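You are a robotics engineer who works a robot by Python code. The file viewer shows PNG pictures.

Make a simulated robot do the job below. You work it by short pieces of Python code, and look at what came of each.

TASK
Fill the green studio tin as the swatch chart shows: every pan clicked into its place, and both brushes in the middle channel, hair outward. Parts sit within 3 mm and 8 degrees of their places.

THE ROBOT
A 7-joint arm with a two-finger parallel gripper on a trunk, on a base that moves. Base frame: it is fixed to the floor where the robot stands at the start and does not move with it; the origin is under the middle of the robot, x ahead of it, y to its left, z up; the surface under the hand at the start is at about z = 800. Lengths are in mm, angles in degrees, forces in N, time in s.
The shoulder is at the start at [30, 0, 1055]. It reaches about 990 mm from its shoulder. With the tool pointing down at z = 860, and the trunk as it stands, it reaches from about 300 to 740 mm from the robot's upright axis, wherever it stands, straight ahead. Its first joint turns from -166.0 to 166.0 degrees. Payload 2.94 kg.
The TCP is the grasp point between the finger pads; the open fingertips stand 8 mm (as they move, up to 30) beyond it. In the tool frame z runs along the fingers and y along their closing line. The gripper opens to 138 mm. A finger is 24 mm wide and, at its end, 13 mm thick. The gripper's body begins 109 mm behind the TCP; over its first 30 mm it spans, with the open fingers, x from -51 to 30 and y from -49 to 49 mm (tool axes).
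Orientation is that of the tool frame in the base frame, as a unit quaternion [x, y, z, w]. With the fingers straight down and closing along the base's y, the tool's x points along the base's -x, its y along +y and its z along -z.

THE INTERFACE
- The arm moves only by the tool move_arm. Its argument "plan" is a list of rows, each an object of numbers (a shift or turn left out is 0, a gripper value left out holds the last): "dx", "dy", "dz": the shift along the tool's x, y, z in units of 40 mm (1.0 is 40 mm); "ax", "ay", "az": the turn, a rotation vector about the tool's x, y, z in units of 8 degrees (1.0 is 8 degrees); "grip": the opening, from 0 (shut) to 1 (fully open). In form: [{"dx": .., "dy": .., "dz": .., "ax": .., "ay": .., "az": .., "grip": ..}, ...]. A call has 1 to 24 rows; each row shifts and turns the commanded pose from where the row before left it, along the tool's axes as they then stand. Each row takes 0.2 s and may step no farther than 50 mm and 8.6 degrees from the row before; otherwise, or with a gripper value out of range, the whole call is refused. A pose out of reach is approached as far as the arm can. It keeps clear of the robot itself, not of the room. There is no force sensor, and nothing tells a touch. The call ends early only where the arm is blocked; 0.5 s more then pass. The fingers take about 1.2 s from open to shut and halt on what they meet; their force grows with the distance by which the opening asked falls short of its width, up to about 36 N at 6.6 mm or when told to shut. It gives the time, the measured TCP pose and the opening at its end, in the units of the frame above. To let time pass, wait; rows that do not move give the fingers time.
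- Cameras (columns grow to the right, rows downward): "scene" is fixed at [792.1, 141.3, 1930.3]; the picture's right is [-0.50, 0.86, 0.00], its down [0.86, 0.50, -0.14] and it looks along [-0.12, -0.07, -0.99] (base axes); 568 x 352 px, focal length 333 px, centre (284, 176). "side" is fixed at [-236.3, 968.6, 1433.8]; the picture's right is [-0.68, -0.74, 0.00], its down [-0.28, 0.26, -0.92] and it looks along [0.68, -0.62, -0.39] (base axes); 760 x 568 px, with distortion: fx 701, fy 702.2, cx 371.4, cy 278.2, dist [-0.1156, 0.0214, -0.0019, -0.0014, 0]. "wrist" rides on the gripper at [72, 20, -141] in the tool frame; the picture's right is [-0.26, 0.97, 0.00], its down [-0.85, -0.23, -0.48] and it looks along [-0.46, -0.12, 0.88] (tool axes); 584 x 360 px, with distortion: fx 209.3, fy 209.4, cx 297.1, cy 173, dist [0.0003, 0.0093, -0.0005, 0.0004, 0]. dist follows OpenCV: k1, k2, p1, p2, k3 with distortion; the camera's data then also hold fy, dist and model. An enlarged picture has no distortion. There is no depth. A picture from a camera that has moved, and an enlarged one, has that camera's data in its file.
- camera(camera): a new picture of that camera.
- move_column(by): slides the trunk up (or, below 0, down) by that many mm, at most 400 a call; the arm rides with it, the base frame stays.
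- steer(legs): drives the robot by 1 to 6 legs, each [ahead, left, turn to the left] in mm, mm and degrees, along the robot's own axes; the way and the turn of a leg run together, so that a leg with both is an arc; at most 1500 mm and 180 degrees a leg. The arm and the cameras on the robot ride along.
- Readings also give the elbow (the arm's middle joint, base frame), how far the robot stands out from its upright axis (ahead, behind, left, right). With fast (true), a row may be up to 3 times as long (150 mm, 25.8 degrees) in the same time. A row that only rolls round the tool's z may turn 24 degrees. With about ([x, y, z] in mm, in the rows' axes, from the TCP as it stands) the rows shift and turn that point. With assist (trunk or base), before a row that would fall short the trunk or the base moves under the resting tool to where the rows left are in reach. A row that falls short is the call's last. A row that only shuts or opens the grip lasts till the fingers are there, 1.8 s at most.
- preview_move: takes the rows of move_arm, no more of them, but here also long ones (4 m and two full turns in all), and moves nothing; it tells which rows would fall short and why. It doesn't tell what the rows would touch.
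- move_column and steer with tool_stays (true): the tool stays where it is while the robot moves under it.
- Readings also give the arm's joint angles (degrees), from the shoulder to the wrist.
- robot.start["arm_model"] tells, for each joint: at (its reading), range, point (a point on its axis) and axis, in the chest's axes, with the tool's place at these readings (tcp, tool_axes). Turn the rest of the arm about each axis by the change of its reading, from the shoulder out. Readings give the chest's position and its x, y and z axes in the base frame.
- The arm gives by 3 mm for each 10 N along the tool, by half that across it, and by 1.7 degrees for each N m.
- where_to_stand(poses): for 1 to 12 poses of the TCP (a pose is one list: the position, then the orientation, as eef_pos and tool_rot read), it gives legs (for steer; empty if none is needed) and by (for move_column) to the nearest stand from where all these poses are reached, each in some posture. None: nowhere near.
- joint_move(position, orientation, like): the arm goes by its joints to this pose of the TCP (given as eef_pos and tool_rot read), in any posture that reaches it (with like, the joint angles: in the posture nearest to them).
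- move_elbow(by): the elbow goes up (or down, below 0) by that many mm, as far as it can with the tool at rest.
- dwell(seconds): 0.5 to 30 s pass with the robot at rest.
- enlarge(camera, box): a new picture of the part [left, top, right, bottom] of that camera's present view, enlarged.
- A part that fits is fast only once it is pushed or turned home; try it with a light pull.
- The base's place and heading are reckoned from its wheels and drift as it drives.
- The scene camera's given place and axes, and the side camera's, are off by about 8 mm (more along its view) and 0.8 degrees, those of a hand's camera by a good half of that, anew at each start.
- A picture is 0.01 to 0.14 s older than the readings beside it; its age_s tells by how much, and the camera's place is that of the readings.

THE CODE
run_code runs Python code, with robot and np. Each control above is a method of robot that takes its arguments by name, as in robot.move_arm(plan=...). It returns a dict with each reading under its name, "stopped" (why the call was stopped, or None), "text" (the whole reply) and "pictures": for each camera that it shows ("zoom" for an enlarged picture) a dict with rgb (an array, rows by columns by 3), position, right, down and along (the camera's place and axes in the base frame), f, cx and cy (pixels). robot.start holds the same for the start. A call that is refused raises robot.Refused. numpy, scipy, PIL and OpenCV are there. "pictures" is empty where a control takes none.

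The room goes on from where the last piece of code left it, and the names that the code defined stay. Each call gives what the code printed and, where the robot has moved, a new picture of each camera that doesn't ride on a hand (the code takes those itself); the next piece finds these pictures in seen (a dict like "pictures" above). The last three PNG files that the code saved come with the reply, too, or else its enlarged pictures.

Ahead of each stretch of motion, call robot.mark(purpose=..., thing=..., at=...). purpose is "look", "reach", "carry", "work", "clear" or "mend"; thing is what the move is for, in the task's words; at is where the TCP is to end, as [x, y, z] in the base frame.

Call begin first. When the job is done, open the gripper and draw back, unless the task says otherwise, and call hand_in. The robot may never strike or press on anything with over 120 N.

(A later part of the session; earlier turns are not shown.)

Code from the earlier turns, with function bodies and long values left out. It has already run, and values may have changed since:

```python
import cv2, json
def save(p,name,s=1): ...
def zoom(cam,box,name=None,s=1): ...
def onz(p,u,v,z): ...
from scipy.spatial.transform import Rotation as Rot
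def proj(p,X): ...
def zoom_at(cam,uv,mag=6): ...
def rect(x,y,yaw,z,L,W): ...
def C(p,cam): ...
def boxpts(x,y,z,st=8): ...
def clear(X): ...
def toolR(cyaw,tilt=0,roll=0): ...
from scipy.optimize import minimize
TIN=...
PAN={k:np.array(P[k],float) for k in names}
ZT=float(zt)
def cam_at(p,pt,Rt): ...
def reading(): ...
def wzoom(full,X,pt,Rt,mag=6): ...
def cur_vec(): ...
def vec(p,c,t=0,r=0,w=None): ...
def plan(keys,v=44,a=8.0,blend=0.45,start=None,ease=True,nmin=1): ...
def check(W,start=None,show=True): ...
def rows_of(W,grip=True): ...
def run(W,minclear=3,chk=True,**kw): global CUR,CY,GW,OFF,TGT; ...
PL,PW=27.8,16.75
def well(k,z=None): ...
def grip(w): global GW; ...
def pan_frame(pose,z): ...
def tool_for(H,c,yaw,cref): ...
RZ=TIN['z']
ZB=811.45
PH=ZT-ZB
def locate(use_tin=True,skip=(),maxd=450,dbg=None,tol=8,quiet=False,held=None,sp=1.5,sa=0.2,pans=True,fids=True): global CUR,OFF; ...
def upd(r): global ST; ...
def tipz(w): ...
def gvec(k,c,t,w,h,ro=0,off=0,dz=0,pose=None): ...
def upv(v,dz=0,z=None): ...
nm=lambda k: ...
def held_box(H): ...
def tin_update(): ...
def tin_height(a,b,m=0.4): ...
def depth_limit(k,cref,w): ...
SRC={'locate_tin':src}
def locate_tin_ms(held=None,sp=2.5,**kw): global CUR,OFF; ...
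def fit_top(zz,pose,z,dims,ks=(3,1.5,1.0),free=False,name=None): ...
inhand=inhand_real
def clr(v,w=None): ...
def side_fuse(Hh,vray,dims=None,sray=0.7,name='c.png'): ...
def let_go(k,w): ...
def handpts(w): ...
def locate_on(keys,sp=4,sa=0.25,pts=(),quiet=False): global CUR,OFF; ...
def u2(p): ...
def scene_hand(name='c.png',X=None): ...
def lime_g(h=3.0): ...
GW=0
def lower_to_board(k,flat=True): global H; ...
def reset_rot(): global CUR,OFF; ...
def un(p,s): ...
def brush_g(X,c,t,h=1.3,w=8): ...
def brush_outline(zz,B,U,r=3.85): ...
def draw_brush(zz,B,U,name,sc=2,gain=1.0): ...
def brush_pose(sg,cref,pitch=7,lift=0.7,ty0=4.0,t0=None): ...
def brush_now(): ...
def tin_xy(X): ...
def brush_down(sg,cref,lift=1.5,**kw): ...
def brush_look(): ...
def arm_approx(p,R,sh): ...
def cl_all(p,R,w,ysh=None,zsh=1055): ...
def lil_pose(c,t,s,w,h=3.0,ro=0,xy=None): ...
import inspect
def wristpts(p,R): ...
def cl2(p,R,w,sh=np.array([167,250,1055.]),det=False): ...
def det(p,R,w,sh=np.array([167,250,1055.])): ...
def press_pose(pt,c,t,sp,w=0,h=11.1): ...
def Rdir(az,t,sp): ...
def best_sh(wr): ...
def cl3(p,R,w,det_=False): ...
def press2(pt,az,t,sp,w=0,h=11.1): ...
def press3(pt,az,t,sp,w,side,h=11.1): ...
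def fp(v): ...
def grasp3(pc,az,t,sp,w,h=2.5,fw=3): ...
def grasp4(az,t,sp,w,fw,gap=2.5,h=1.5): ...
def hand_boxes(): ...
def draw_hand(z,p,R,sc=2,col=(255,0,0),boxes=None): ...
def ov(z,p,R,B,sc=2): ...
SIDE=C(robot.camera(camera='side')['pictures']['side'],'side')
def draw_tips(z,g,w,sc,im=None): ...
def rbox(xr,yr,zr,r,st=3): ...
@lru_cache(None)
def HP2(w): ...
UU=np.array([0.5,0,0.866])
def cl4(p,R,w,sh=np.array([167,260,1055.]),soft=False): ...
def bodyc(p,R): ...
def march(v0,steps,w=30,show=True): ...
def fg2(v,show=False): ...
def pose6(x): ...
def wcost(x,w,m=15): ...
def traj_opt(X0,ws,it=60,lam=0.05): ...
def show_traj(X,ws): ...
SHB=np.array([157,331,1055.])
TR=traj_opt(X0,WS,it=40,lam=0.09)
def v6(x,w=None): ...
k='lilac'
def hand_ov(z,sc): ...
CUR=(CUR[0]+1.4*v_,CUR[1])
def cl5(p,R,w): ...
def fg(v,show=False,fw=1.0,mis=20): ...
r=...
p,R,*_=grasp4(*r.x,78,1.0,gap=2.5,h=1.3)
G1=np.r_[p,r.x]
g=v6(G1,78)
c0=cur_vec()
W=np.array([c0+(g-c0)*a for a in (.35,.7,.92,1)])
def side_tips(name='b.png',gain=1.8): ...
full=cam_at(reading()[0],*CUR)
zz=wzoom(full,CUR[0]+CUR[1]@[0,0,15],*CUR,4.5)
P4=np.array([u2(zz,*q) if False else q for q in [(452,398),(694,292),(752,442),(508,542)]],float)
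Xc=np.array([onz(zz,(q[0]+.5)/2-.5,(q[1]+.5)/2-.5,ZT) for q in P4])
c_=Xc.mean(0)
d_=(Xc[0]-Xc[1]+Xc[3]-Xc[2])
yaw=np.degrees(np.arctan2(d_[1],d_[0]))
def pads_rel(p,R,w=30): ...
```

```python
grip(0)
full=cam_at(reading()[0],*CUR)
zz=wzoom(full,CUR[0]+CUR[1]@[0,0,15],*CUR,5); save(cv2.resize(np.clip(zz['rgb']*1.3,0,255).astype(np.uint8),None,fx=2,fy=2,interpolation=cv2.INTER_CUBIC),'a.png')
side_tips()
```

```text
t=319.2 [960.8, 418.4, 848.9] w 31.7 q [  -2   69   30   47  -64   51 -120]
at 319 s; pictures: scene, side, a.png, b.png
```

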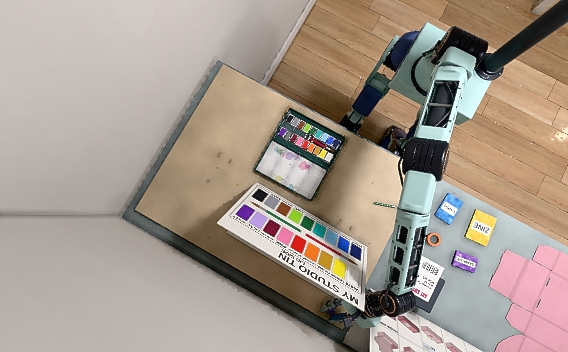

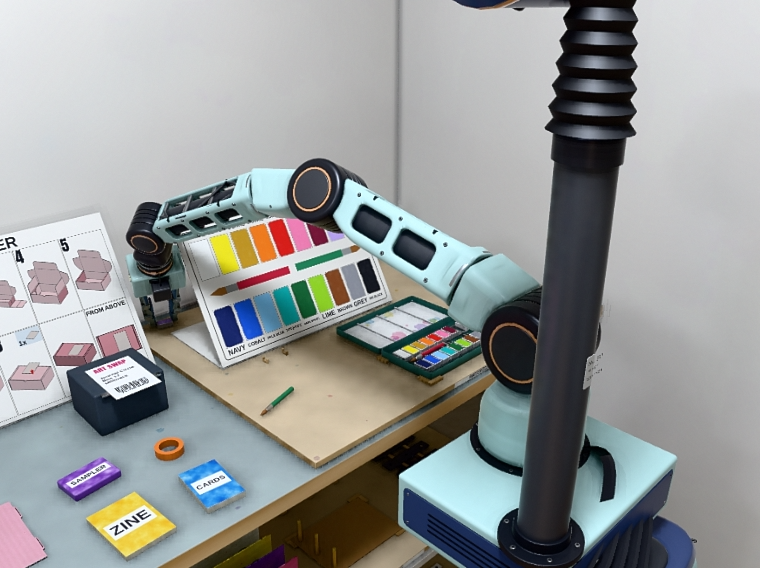

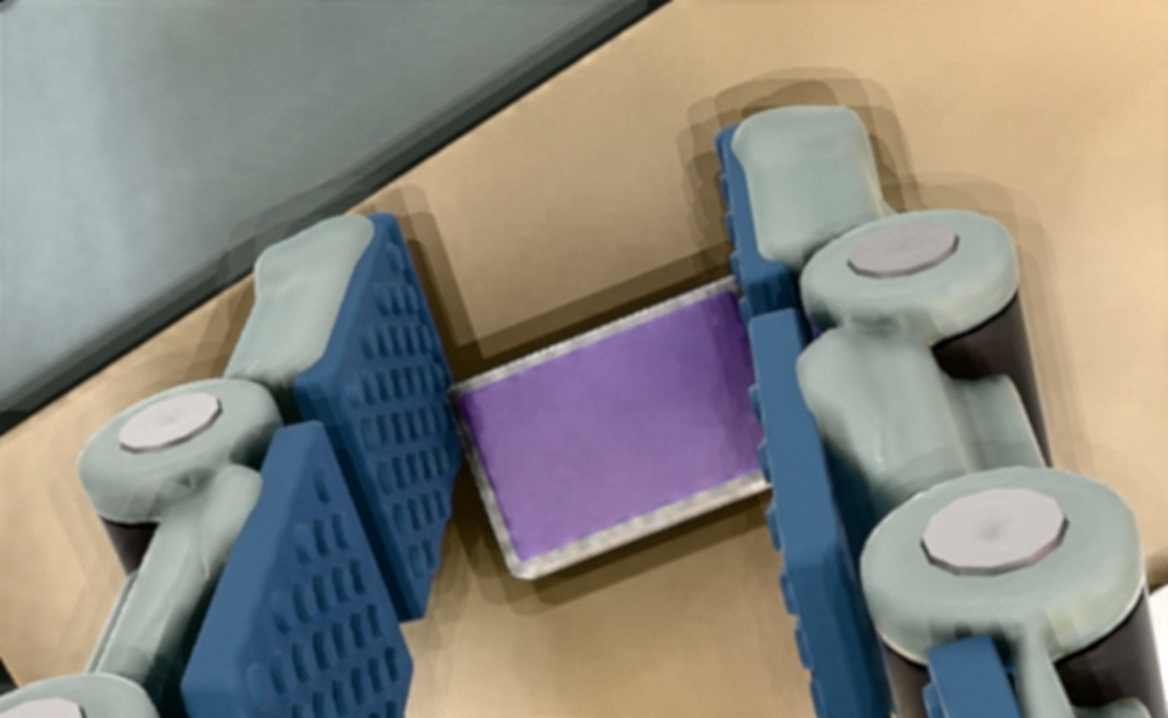

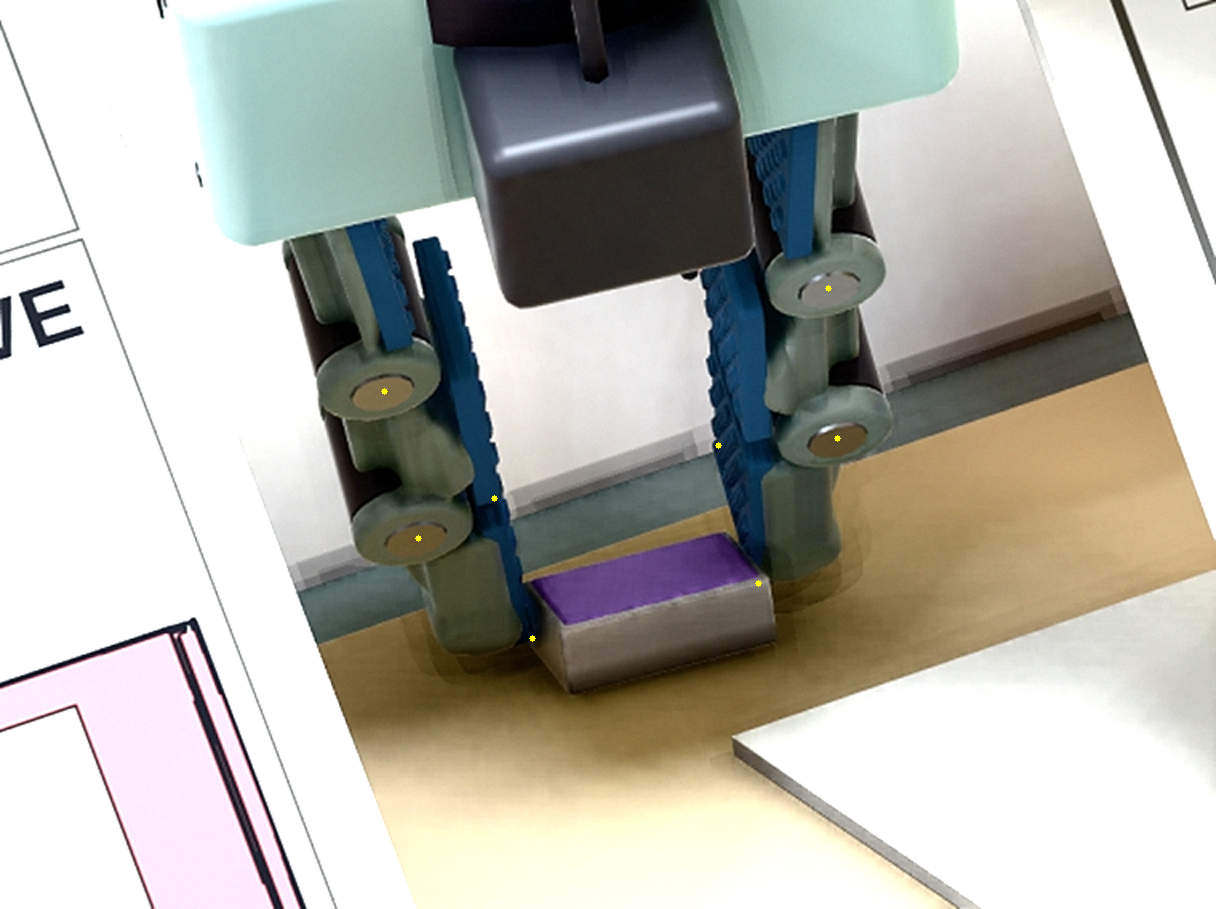

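```python
P4=np.array([(459,394),(730,291),(783,468),(527,562)],float)
Xc=np.array([onz(zz,(q[0]+.5)/2-.5,(q[1]+.5)/2-.5,ZT) for q in P4]); c_=(Xc[0]+Xc[2]+Xc[1]+Xc[3])/4; d_=Xc[0]-Xc[1]
pose=np.r_[c_[:2],np.degrees(np.arctan2(d_[1],d_[0]))]; print(pose)
c,Rp=pan_frame(pose,ZT); H0=(CUR[1].T@(c-CUR[0]),CUR[1].T@Rp)
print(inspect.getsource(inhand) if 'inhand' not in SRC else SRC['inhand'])
```

```text
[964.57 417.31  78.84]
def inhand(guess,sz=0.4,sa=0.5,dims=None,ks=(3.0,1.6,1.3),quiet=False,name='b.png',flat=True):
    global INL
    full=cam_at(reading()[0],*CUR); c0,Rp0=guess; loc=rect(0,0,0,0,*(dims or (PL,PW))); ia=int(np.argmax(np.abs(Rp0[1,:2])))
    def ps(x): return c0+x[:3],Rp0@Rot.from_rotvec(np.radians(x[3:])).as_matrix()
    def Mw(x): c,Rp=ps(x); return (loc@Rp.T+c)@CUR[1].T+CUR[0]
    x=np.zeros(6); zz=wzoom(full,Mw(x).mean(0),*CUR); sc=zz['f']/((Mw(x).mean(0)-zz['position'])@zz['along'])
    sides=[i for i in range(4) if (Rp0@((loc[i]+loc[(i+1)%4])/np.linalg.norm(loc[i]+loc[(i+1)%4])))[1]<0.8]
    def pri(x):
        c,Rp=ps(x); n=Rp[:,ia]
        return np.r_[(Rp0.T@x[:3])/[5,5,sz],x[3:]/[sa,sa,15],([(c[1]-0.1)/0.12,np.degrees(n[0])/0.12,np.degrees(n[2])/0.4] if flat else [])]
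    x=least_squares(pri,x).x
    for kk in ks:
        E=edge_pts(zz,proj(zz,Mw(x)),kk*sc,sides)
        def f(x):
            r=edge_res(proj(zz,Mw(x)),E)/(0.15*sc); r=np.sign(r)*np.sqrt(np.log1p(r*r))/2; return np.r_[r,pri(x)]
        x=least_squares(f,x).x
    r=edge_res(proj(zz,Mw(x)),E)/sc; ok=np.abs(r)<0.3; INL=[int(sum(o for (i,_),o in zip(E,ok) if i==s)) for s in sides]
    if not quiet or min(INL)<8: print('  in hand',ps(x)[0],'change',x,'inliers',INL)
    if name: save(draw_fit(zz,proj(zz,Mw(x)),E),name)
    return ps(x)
at 319 s; pictures: none, as the robot has not moved
```

```python
H=inhand(H0,sz=0.5,sa=1.0,flat=False); PAN_L=PAN.pop(k)
c=CUR[0]+CUR[1]@H[0]; Rp=CUR[1]@H[1]; print(c,Rot.from_matrix(Rp).as_euler('ZYX',degrees=True))
def x6(p,R):
    az=np.degrees(np.arctan2(R[1,2],R[0,2])); t=np.degrees(np.arccos(-R[2,2])); M=Rdir(az,t,0).T@R; return np.r_[p,az,t,np.degrees(np.arctan2(M[1,0],M[0,0]))%360]
xs=x6(*CUR); print(xs)
PB=np.vstack([rect(0,0,0,z_,30,19) for z_ in (0,-PH)])@H[1].T+H[0]
X0=np.vstack([xs+np.r_[11*UU+[0.8,-0.5,0],0,0,0],[976,403,861,-31,40,168.5],TR[2:]]); WS2=[32]*len(X0)
TX=traj_opt(X0,WS2,it=40,lam=0.09); show_traj(TX,WS2)
print([round((PB@Rdir(*x[3:]).T+x[:3])[:,2].min()-ZB,1) for x in TX]); print([round(min(clear(PB@Rdir(*x[3:]).T+x[:3]).values()),1) for x in TX])
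```

```text
in hand [-11.36   0.66  22.18] change [ 0.32  0.15 -0.01 -0.31  0.01  0.78] inliers [20, 21, 21]
[964.77 417.1  822.42] [79.63  0.01 -0.31]
[962.58 420.41 847.03 -25.28  34.64 172.93]
cost 229.66485316481453 12
0 [968.9 419.9 856.6 -25.3  34.6 172.9] w 32 [ 5.   5.6 93.7 59. ] mid 5.5 d 690 low 11.5
1 [975.8 400.5 860.4 -32.3  39.8 168.1] w 32 [ 7.6  9.2 97.3 51.8] mid 8.3 d 691 low 14.5
2 [977.7 385.1 862.1 -38.   44.1 164.5] w 32 [10.1 11.7 94.9 44.6] mid 8.8 d 693 low 15.6
3 [972.7 376.7 863.7 -43.1  47.7 161.5] w 32 [ 8.9 10.4 86.9 37.9] mid 8.5 d 693 low 16.8
4 [960.5 375.8 867.7 -47.   50.5 158.9] w 32 [ 9.4  9.6 76.6 29.6] mid 9.5 d 690 low 20.3
5 [944.5 381.3 873.  -49.4  52.5 157.4] w 32 [10.4  9.9 66.5 20.3] mid 9.7 d 682 low 25.6
6 [928.2 391.6 878.3 -50.9  53.9 157.3] w 32 [11.8 11.  56.9 20.6] mid 12.1 d 674 low 31.1
7 [912.7 403.7 882.9 -51.8  54.7 157.8] w 32 [12.7 18.6 48.9 22.8] mid 14.0 d 666 low 36.0
8 [897.4 415.9 887.3 -52.   55.  158.9] w 32 [21.3 20.3 42.7 31.6] mid 18.9 d 657 low 40.9
9 [882.2 428.1 891.7 -51.8  55.  160.2] w 32 [20.9 19.8 38.9 42.3] mid 18.7 d 648 low 45.7
10 [866.9 439.9 896.  -51.7  54.7 161.7] w 32 [17.5 23.9 40.3 54.1] mid 17.0 d 638 low 50.4
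11 [851.6 451.5 900.1 -51.6  54.1 163.4] w 32 [20.5 22.6 45.5 65.7] mid 16.2 d 630 low 54.9
12 [836.3 463.  904.  -51.5  53.3 165. ] w 32 [14.7 31.5 45.8 77.2] mid 14.2 d 622 low 59.2
13 [820.9 474.3 907.7 -51.6  52.3 166.7] w 32 [17.8 36.1 43.3 90.2] mid 20.4 d 616 low 63.3
14 [805.4 485.7 911.4 -51.8  51.2 168.3] w 32 [ 22.7  45.5  35.  105.1] mid 22.7 d 610 low 67.3
15 [790. 497. 915. -52.  50. 170.] w 32 [ 28.   58.1  31.5 121.1] mid 0.0 d 604 low 71.3
[np.float64(9.7), np.float64(12.3), np.float64(13.3), np.float64(14.5), np.float64(18.3), np.float64(23.6), np.float64(28.9), np.float64(33.5), np.float64(38.0), np.float64(42.5), np.float64(46.8), np.float64(51.0), np.float64(55.0), np.float64(58.8), np.float64(62.7), np.float64(66.5)]
[34.6, 43.3, 46.2, 42.2, 34.0, 29.5, 26.0, 30.0, 34.5, 39.0, 45.7, 49.7, 47.1, 41.5, 40.6, 44.7]
at 319 s; pictures: b.png
```

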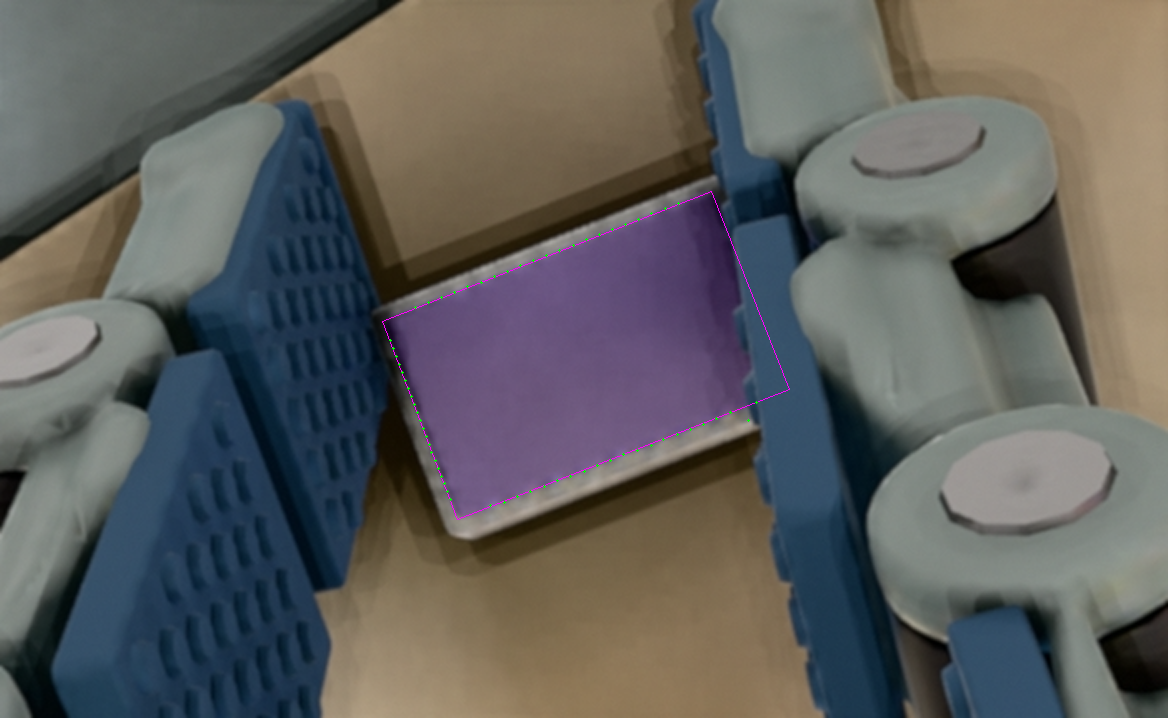

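```python
robot.mark(purpose='carry',thing=nm(k),at=[540,20,860])
W=plan([v6(TX[i]) for i in (0,1,2,3)],v=13,a=4.5,blend=0.25); print(len(W),W[:,6])
print(min(cl4(w_[:3],toolR(*w_[3:6]),32,SHB)[0].min() for w_ in W))
run(W,minclear=4)
_,pr,Rr=reading()
H1=inhand(H,sz=0.5,sa=2.0,flat=False,name='a.png')
GWs=GW; GW=31.7
zc=C(zoom('scene',[305,265,405,335]),'scene'); save(hand_ov(zc,2.4),'c.png')
zs=C(zoom('side',[95,235,235,355]),'side'); save(hand_ov(zs,1.6),'b.png'); GW=GWs
```

```text
7 [0. 0. 0. 0. 0. 0. 0.]
4.707732495925429
check rows 7 {'chart': 4.5, 'cbase': 36.4, 'sign2': 5.5, 'wallB': 38.2, 'ribL': 50.5} low 819.4 ik 0.0 d 678..687 q [  -9.   72.   19.   42.  -72.   58. -107.]
t=321.1 [973.0, 374.1, 864.5] w 31.7 q [  -9   72   18   42  -72   57 -108] 
  reading-target [ 0.94 -1.45  2.05 -0.09  0.01  0.14]
  in hand [-11.32   0.71  22.  ] change [ 0.04  0.04 -0.18 -0.92  0.07 -0.07] inliers [20, 21, 21]
at 321 s; pictures: scene, side, a.png, c.png, b.png
```

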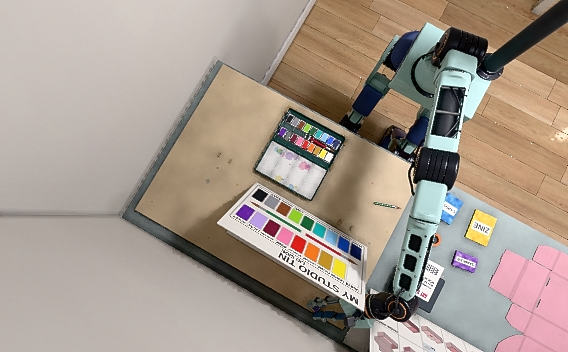

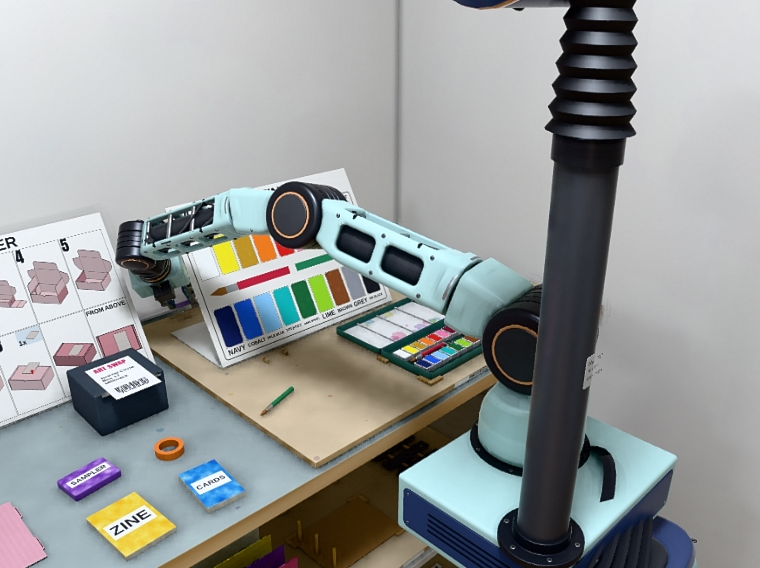

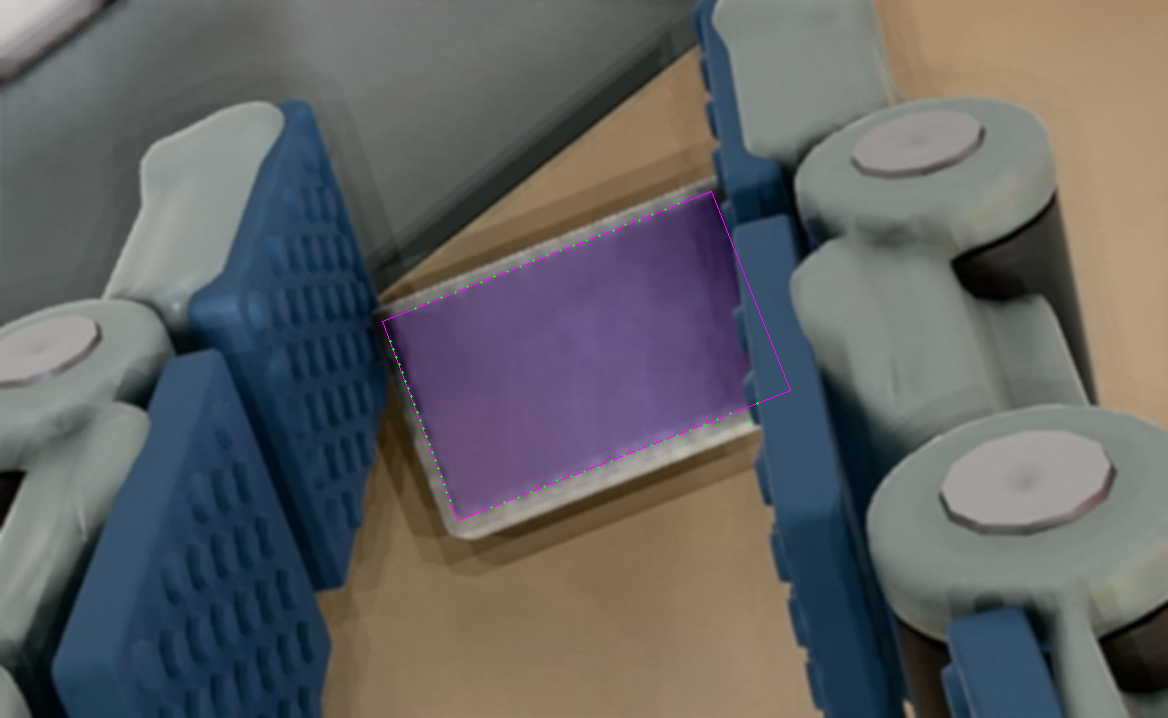

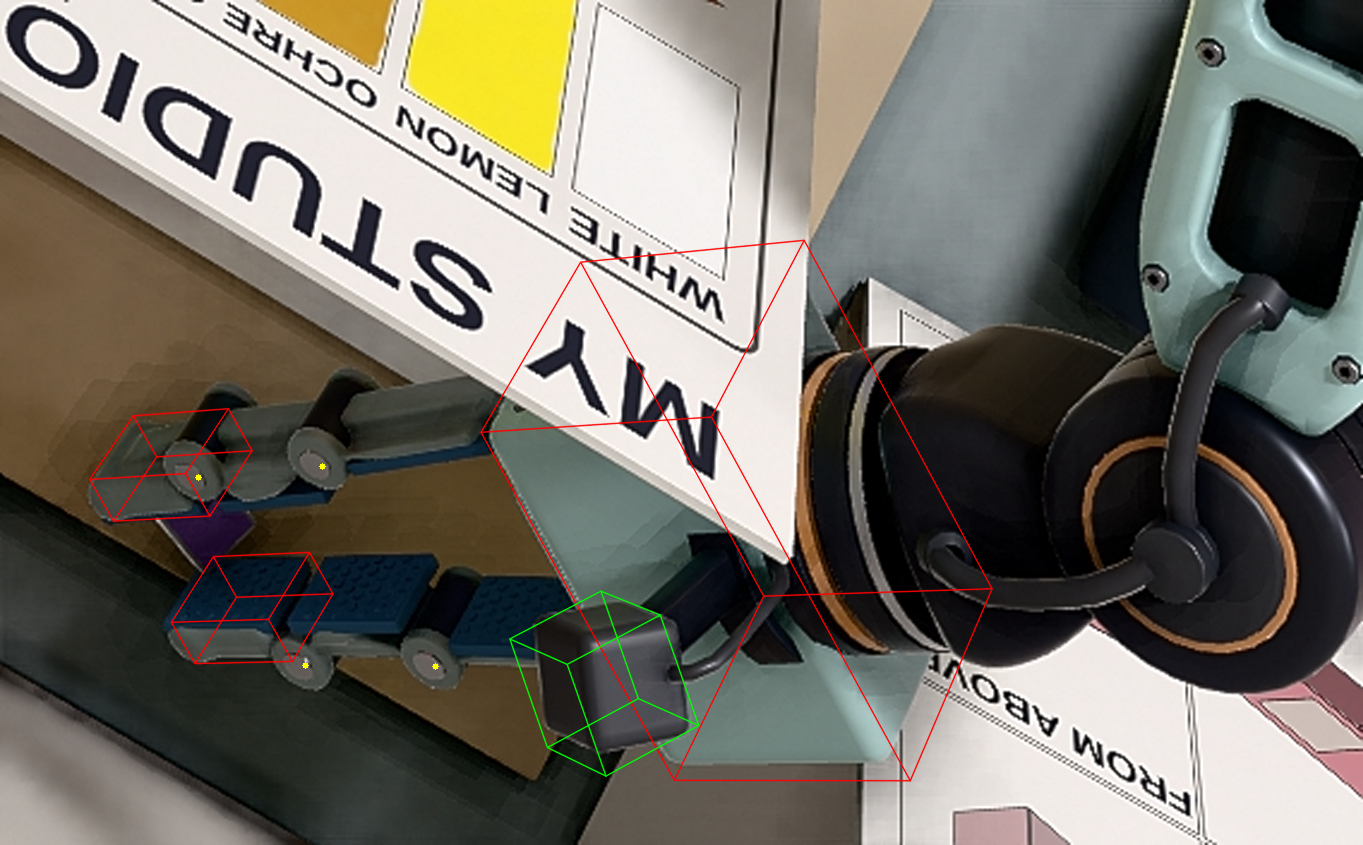

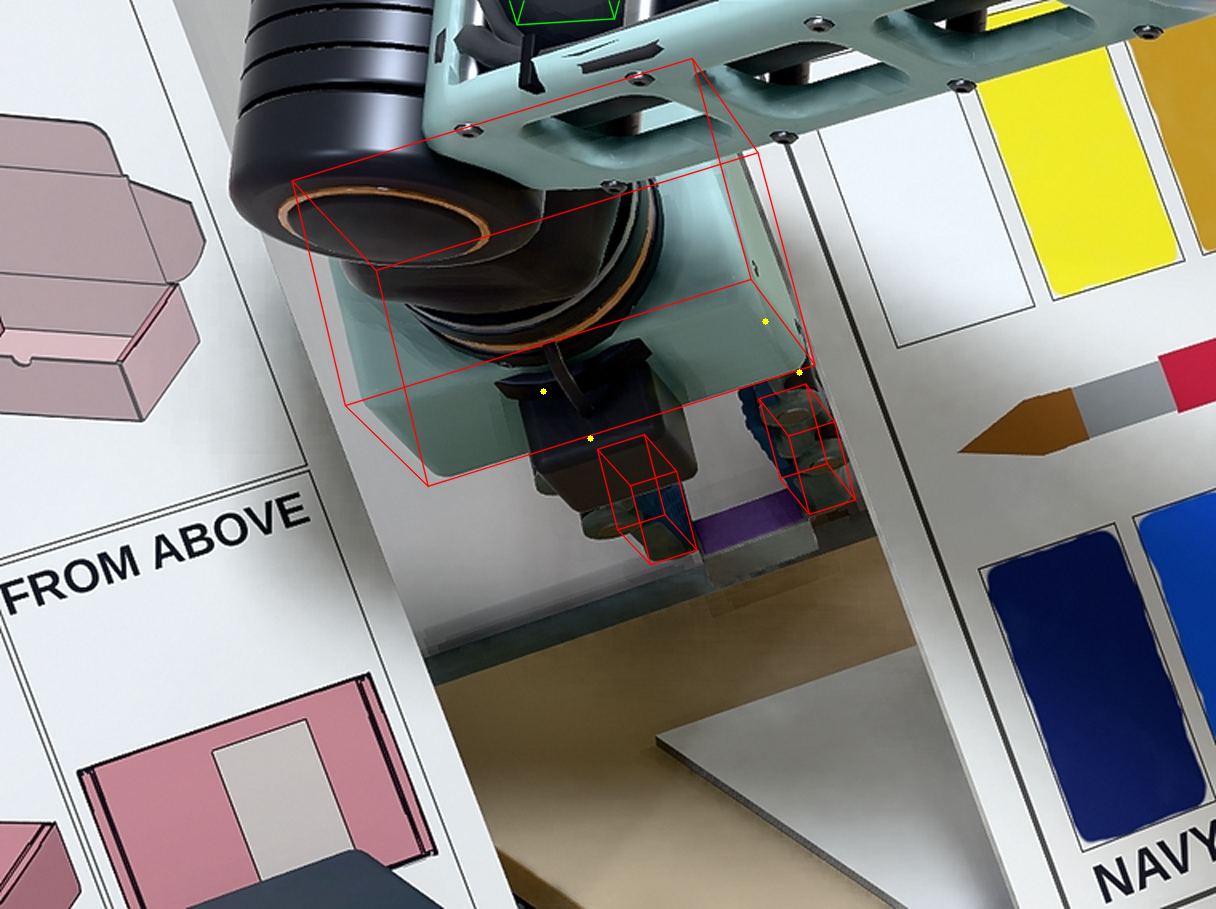

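```python
for cref in (181,1):
    tg=tool_for(H,well(k,RZ+PH),TIN['yaw'],cref); print(cref,tg); depth_limit(k,cref,31.7)
    R=toolR(*tg[3:6]); e_=tipz(31.7); w=31.7
    for s in (1,-1):
        F=boxpts((-12,12),(w/2+.1,w/2+13),(e_-25,e_),0.6)*[1,s,1]@R.T+tg[:3]
        c,s_=np.cos(np.radians(TIN['yaw'])),np.sin(np.radians(TIN['yaw'])); dx,dy=F[:,0]-TIN['x'],F[:,1]-TIN['y']; a_,b_=dx*c+dy*s_,-dx*s_+dy*c
        h_=tin_height(a_,b_,0.3); g_=F[:,2]-RZ-h_
        for hv in np.unique(h_):
            m=h_==hv; i=np.where(m)[0][np.argmin(g_[m])]; print('   finger',s,'over height',hv,'gap %.1f at tx %.1f ty %.1f'%(g_[i],a_[i],b_[i]))
```

```text
181 [543.74  18.67 854.31 174.85  34.02  -4.88    nan]
  fingertips allow -1.1 mm (obstacle height 7.8)
   finger 1 over height -3.0 gap 8.1 at tx 7.7 ty -67.5
   finger 1 over height 0.0 gap 5.0 at tx 10.0 ty -67.8
   finger 1 over height 5.5 gap 5.6 at tx 7.0 ty -63.3
   finger 1 over height 7.8 gap 17.9 at tx 12.5 ty -54.0
   finger -1 over height -3.0 gap 4.8 at tx 54.1 ty -74.9
   finger -1 over height 0.0 gap 2.5 at tx 43.7 ty -73.2
   finger -1 over height 7.8 gap -1.1 at tx 41.4 ty -78.9
1 [538.13  13.32 854.31  -5.15  34.02  -4.88    nan]
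  fingertips allow -3.2 mm (obstacle height 5.5)
   finger 1 over height -3.0 gap 8.1 at tx 44.6 ty -65.4
   finger 1 over height 0.0 gap 5.0 at tx 42.3 ty -65.1
   finger 1 over height 7.8 gap 17.9 at tx 39.8 ty -78.9
   finger -1 over height -3.0 gap 4.8 at tx -1.8 ty -58.0
   finger -1 over height 0.0 gap 2.6 at tx 9.2 ty -59.8
   finger -1 over height 5.5 gap -3.2 at tx 5.1 ty -59.1
   finger -1 over height 7.8 gap -1.1 at tx 11.0 ty -54.0
at 321 s; pictures: none, as the robot has not moved
```

```python
tg=tool_for(H,well(k,RZ+PH-1.5),TIN['yaw'],181); R=toolR(*tg[3:6]); w=31.7; e_=tipz(w)
F=boxpts((-12,12),(w/2,w/2+3),(e_-25,e_),0.25)*[1,-1,1]@R.T+tg[:3]
dx,dy=F[:,0]-TIN['x'],F[:,1]-TIN['y']; a_,b_=dx*c+dy*s_,-dx*s_+dy*c
m=(b_<-79.1+0.5)&(F[:,2]<RZ+8); print('pad tx beside violet (its end at 41.16):',a_[m].min(), 'overlap depth',(RZ+8-F[m,2]).max())
m=(np.abs(b_+66.45)<9.5)&(F[:,2]<RZ+PH-1.5); print('pad tx beside lilac',a_[m].min())
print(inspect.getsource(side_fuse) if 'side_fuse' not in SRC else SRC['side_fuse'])
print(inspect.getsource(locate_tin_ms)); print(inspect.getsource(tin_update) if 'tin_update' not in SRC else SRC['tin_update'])
```

```text
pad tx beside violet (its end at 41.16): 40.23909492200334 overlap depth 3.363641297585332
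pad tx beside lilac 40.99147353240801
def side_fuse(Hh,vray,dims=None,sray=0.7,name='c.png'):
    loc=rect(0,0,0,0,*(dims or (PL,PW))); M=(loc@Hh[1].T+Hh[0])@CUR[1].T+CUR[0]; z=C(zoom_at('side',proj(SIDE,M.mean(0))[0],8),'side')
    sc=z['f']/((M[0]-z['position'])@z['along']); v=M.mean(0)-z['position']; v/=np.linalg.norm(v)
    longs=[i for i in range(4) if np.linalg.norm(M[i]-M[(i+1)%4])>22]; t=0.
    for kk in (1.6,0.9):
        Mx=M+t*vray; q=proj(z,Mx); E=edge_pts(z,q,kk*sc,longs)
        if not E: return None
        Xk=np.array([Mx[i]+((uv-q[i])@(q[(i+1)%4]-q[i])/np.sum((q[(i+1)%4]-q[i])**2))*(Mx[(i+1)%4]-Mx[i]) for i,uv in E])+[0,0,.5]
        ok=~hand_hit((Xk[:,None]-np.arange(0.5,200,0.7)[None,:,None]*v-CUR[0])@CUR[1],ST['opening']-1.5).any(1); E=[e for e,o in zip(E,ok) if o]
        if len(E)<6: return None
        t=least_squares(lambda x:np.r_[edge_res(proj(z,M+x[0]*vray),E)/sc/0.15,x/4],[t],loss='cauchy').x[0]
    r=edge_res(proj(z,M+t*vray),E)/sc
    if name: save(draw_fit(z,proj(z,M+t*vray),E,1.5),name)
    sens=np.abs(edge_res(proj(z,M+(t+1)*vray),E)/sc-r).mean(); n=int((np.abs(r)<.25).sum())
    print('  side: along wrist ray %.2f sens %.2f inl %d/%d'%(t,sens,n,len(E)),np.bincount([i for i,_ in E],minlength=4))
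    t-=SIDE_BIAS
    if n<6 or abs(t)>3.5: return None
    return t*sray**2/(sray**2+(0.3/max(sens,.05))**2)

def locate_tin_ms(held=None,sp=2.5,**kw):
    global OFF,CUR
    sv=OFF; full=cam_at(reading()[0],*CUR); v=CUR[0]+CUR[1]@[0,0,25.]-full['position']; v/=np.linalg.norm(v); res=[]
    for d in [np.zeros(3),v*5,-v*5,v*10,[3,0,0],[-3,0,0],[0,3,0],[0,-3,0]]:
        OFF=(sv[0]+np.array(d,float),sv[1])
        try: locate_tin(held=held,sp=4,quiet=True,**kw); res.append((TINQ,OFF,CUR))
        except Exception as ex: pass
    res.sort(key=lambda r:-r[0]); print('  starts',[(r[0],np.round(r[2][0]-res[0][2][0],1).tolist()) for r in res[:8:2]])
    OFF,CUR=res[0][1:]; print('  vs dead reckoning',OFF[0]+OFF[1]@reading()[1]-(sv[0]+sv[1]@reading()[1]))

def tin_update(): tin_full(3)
at 321 s; pictures: none, as the robot has not moved
```

```python
xy_sd=np.array([540,240.]); tg=tool_for(H,np.r_[xy_sd,ZT],1.2,181); print(tg)
robot.mark(purpose='carry',thing=nm(k)+' (out of the gap, to regrip it squarely)',at=list(tg[:3]))
W1=plan([v6(TX[i]) for i in range(4,9)],v=16,a=5,blend=0.25,ease=False)
W2=plan([v6(TX[i]) for i in range(9,16)],v=27,a=6,blend=0.25,ease=False,start=W1[-1])
W3=plan([vec((735,495,922),215,45,-9),vec((640,410,912),195,39,-6),upv(tg,30)+[8,22,0,0,0,0,0],upv(tg,9)],start=W2[-1],ease=True)
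W=np.vstack([W1,W2,W3]); print(len(W1),len(W2),len(W3))
Ww=W.copy(); Ww[:,6]=32; st=cur_vec(); st[6]=32; check(Ww,start=st)
print(robot.preview_move(plan=rows_of(W)[:24])['text'])
print(np.round(np.linalg.norm(np.diff(W[:,:3],axis=0),axis=1)))
```

```text
[542.8  242.68 846.85 174.88  34.02  -4.88    nan]
6 6 11
check rows 23 {'chart': 8.6, 'cbase': 34.8, 'sign2': 9.5, 'printer': 31.5, 'wallB': 39.9, 'ribL': 19.6, 'ribL2': 31.6} low 822.2 ik 0.0 d 421..684 q [  2.  30.  12. 119. -46.  57. -40.]
every row is in reach
[15. 15. 15. 15. 15. 23. 23. 23. 23. 23. 23. 14. 27. 35. 42. 43. 43. 43. 43. 43. 34. 17.]
at 321 s; pictures: scene, side
```

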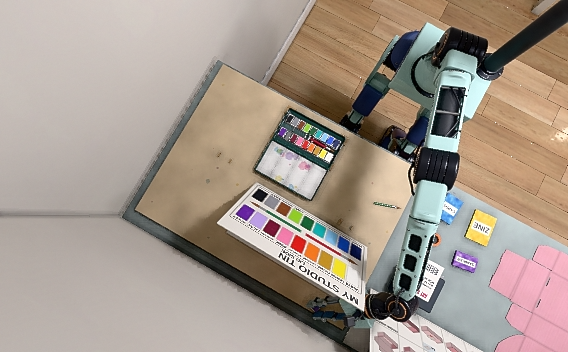

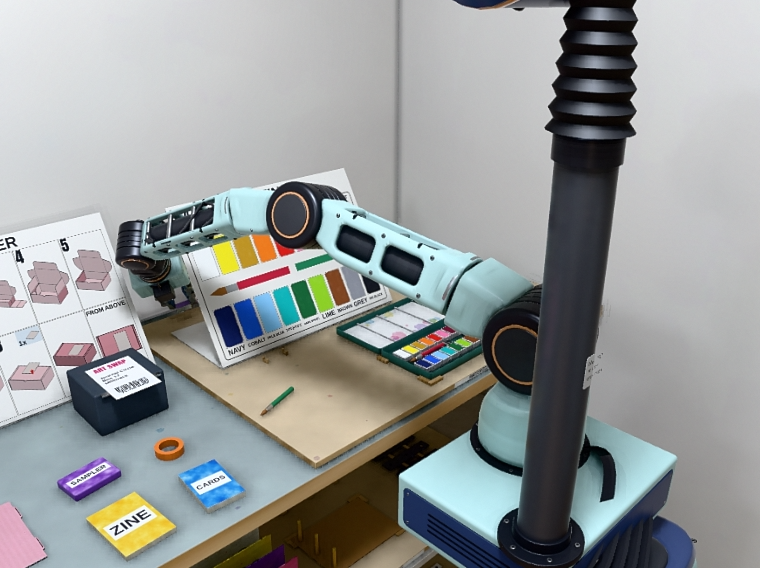

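```python
W3=plan([vec((735,495,922),215,45,-9),vec((640,410,912),195,39,-6),upv(tg,32)+[8,22,0,0,0,0,0],upv(tg,11)],start=W2[-1],ease=True)
W=np.vstack([W1,W2,W3]); run(W,minclear=8)
full=locate(use_tin=True,held=held_box(H),sp=4,tol=12)
H=inhand(H,sz=0.3,sa=1,flat=False,name='b.png')
P_=rect(0,0,0,0,30,19)@H[1].T+H[0]-PH*H[1][:,2]; print((P_@CUR[1].T+CUR[0])[:,2]-ZB); save(full,'a.png',1.6)
```

```text
check rows 23 {'chart': 8.6, 'cbase': 37.8, 'sign2': 9.5, 'printer': 38.9, 'wallB': 49.7, 'ribL': 34.5, 'ribL2': 47.5} low 827.7 ik 0.0 d 421..684 q [  2.  30.  12. 119. -46.  57. -40.]
t=326.2 [541.0, 240.2, 857.5] w 31.7 q [  4  29  14 119 -47  58 -39] 
  reading-target [-2.39  2.1   0.58  0.21  0.06 -0.21]
  located [540.48 242.18 855.9 ] [174.67  34.04  -4.54] shift [-2.32 -0.5  -1.95] sd [0.21 0.22 0.31] ['lemon', 'cobalt', 'scarlet', 'orange', 'turq', 'ochre', 'pblue', 'navy', 'pink'] fid 4 tin [] rms 0.40
  in hand [-11.38   0.68  22.08] change [-0.01  0.01 -0.1  -0.3  -0.02 -0.08] inliers [9, 21, 21]
[9.13 8.98 9.09 9.25]
at 326 s; pictures: scene, side, b.png, a.png
```

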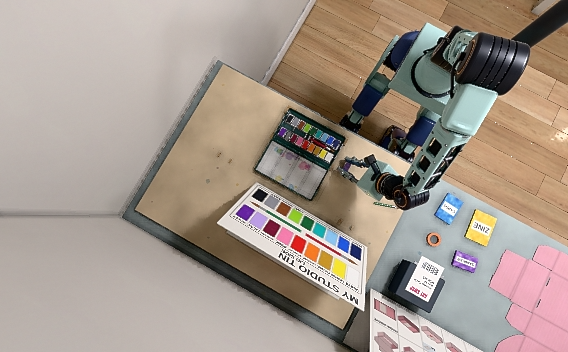

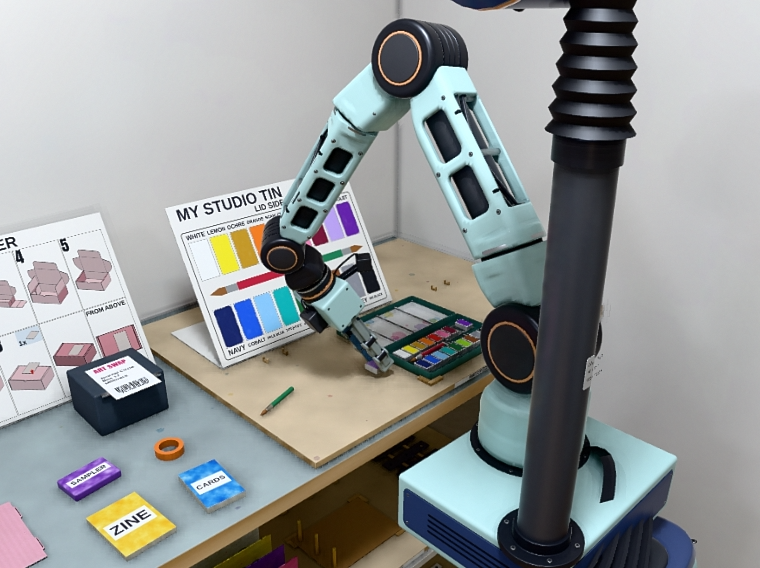

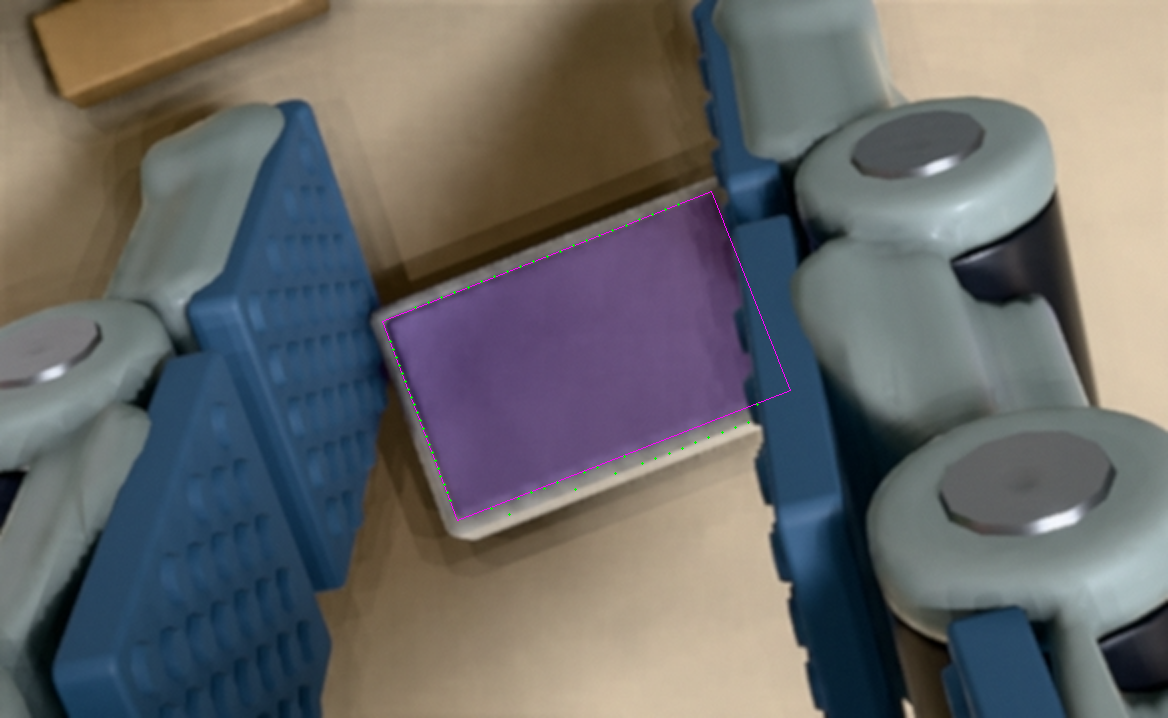

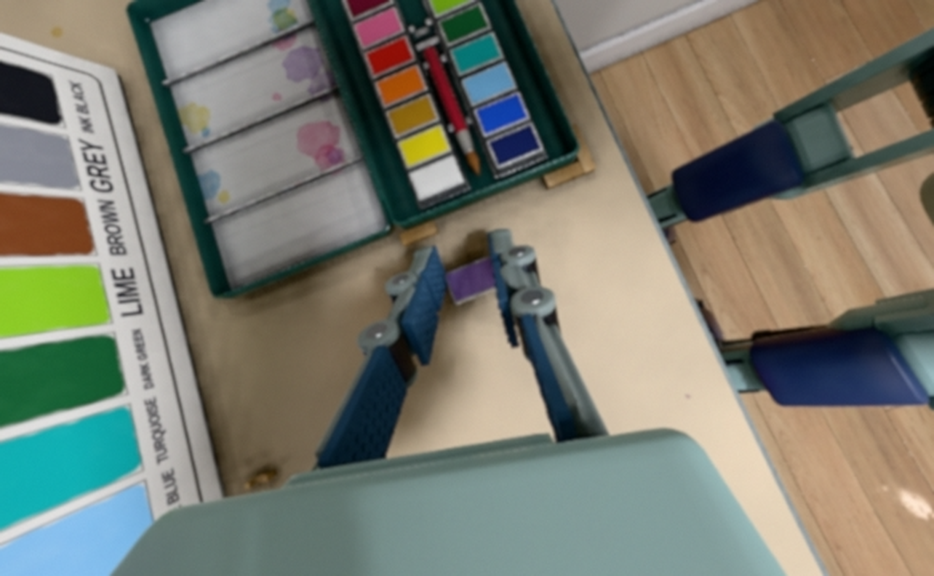

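```python
d=-8.7; c0=cur_vec(); run(np.array([upv(c0,d*.55),upv(c0,d*.9),upv(c0,d)]),chk=False)
locate(use_tin=True,held=held_box(H),sp=1.5); zb=(P_@CUR[1].T+CUR[0])[:,2]-ZB; print(zb); assert zb.min()<1.5
let_go(k,42); print(PAN[k])
def gaps(Hh,cref,w=30,m=0.0):
    tg=tool_for(Hh,well(k,RZ+PH),TIN['yaw'],cref); R=toolR(*tg[3:6]); e_=tipz(w)
    F=np.vstack([boxpts((-12,12),(w/2+.1,w/2+13),(e_-25,e_),0.6)*[1,s,1] for s in (1,-1)])@R.T+tg[:3]
    c,s_=np.cos(np.radians(TIN['yaw'])),np.sin(np.radians(TIN['yaw'])); dx,dy=F[:,0]-TIN['x'],F[:,1]-TIN['y']; a_,b_=dx*c+dy*s_,-dx*s_+dy*c
    h_=tin_height(a_,b_,0.6); g_=F[:,2]-RZ-h_; return {float(hv):round(float(g_[h_==hv].min()),1) for hv in np.unique(h_) if hv>-1}
for t in (22,28,34):
    for off in (0,2,4,6):
        g=gvec(k,PAN[k][2]+180,t,30,5.2,off=off); R=toolR(*g[3:6]); c,Rp=pan_frame(PAN[k],ZT)
        low=g[:3]+R@[-12,0,30]; print(t,off,'low corner at %.1f from the centre (toward -y)'%(PAN[k][1]-low[1]),gaps((R.T@(c-g[:3]),R.T@Rp),181))
```

```text
t=326.8 [542.1, 239.7, 847.6] w 31.7 q [  3  31  14 119 -47  57 -38] 
  reading-target [ 0.87  1.2   0.19  0.08 -0.04  0.01]
  located [541.16 242.57 846.58] [174.74  34.06  -4.54] shift [ 0.68  0.39 -0.62] sd [0.2  0.21 0.29] ['lemon', 'cobalt', 'scarlet', 'orange', 'turq', 'ochre', 'pblue', 'navy'] fid 4 tin [] rms 0.41
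[-0.19 -0.34 -0.22 -0.07]
t=327.6 [541.9, 240.7, 847.1] w 41.7 q [  3  31  14 119 -47  57 -38] 
[538.49 239.93   1.17]
22 0 low corner at -3.6 from the centre (toward -y) {0.0: 5.2, 5.5: -0.3, 7.8: 3.9}
22 2 low corner at -1.6 from the centre (toward -y) {0.0: 5.2, 5.5: 3.0, 7.8: 3.0}
22 4 low corner at 0.4 from the centre (toward -y) {0.0: 5.2, 5.5: 8.0, 7.8: 2.1}
22 6 low corner at 2.4 from the centre (toward -y) {0.0: 5.2, 5.5: 12.9, 7.8: 1.4}
28 0 low corner at -2.3 from the centre (toward -y) {0.0: 5.2, 5.5: 0.8, 7.8: 5.3}
28 2 low corner at -0.3 from the centre (toward -y) {0.0: 5.2, 5.5: 5.0, 7.8: 4.2}
28 4 low corner at 1.7 from the centre (toward -y) {0.0: 5.2, 5.5: 8.6, 7.8: 3.0}
28 6 low corner at 3.7 from the centre (toward -y) {0.0: 5.2, 5.5: 12.3, 7.8: 1.9}
34 0 low corner at -1.4 from the centre (toward -y) {0.0: 5.2, 5.5: 2.2, 7.8: 6.8}
34 2 low corner at 0.6 from the centre (toward -y) {0.0: 5.2, 5.5: 5.1, 7.8: 5.5}
34 4 low corner at 2.6 from the centre (toward -y) {0.0: 5.2, 5.5: 8.1, 7.8: 4.1}
34 6 low corner at 4.6 from the centre (toward -y) {0.0: 5.2, 5.5: 11.0, 7.8: 2.4}
at 328 s; pictures: scene, side, 3593_zoom.png, 3594_zoom.png, 3595_zoom.png
```

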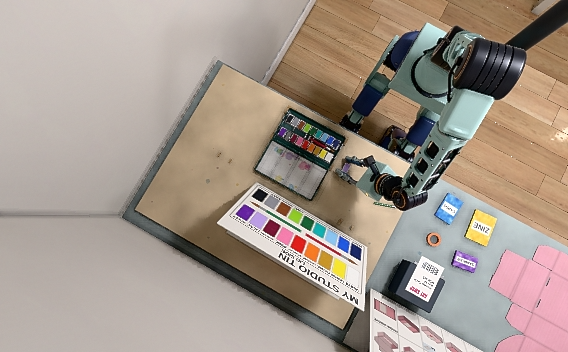

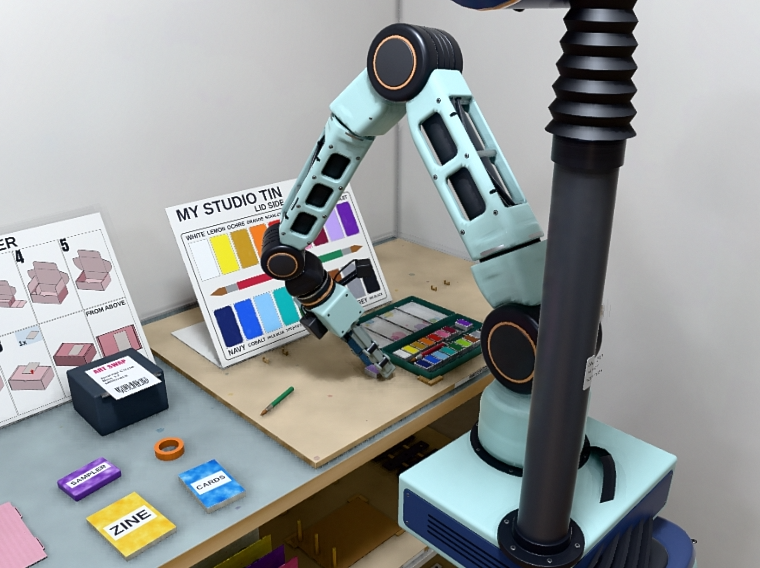

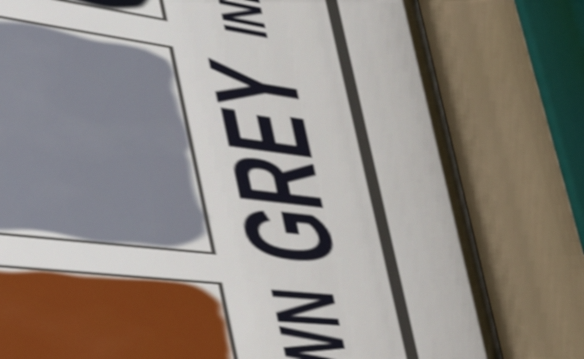

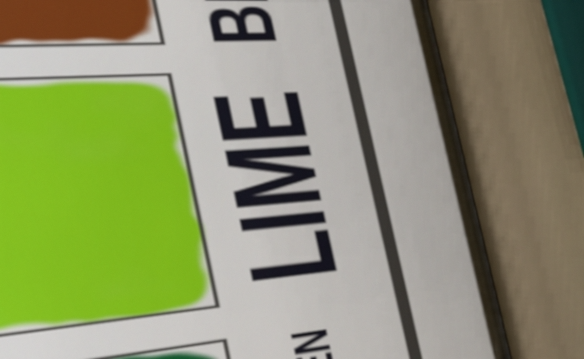

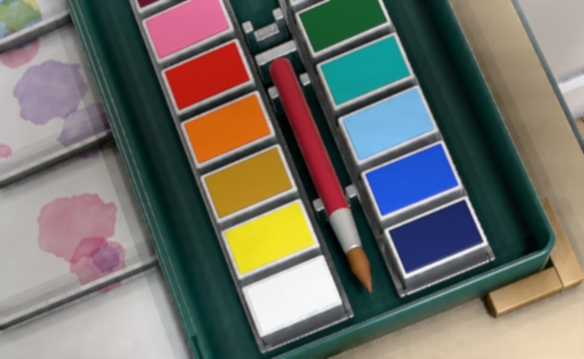

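```python
full=locate(use_tin=True,skip=[k],sp=1.5,quiet=True)
zz=wzoom(full,np.r_[PAN[k][:2],ZT],*CUR); PAN[k]=fit_top(zz,PAN[k],ZT,np.array([PL,PW]),free=False,name='a.png'); print(PAN[k])
g=gvec(k,PAN[k][2]+180,32,30,5.2,off=2.7); g[6]=GW; c0=cur_vec(); print(g-c0)
robot.mark(purpose='reach',thing=nm(k),at=list(g[:3]))
run(np.array([c0+(g-c0)*a for a in (.4,.85,1)]),chk=False)
full=locate(use_tin=True,skip=[k],sp=1.5); print('off the aim by',cur_vec()[:6]-g[:6])
```

```text
fit [538.64 239.98   0.82  27.98  16.95] inl [21 21 21 21]
[538.64 239.98   0.82]
[-2.64  2.43  2.85  6.14 -2.12  4.51  0.  ]
t=328.6 [540.4, 243.2, 848.7] w 42.2 q [  3  26  14 126 -54  49 -38] 
  reading-target [-0.37 -1.61 -0.69  0.31 -0.08 -0.04]
  located [539.09 244.75 848.36] [181.03  31.9   -0.01] shift [ 0.52  0.03 -0.13] sd [0.2  0.24 0.3 ] ['lemon', 'cobalt', 'orange', 'ochre', 'pblue', 'navy'] fid 4 tin [] rms 0.47
off the aim by [ 0.52  0.03 -0.13  0.21 -0.1  -0.01]
at 329 s; pictures: scene, side, a.png
```

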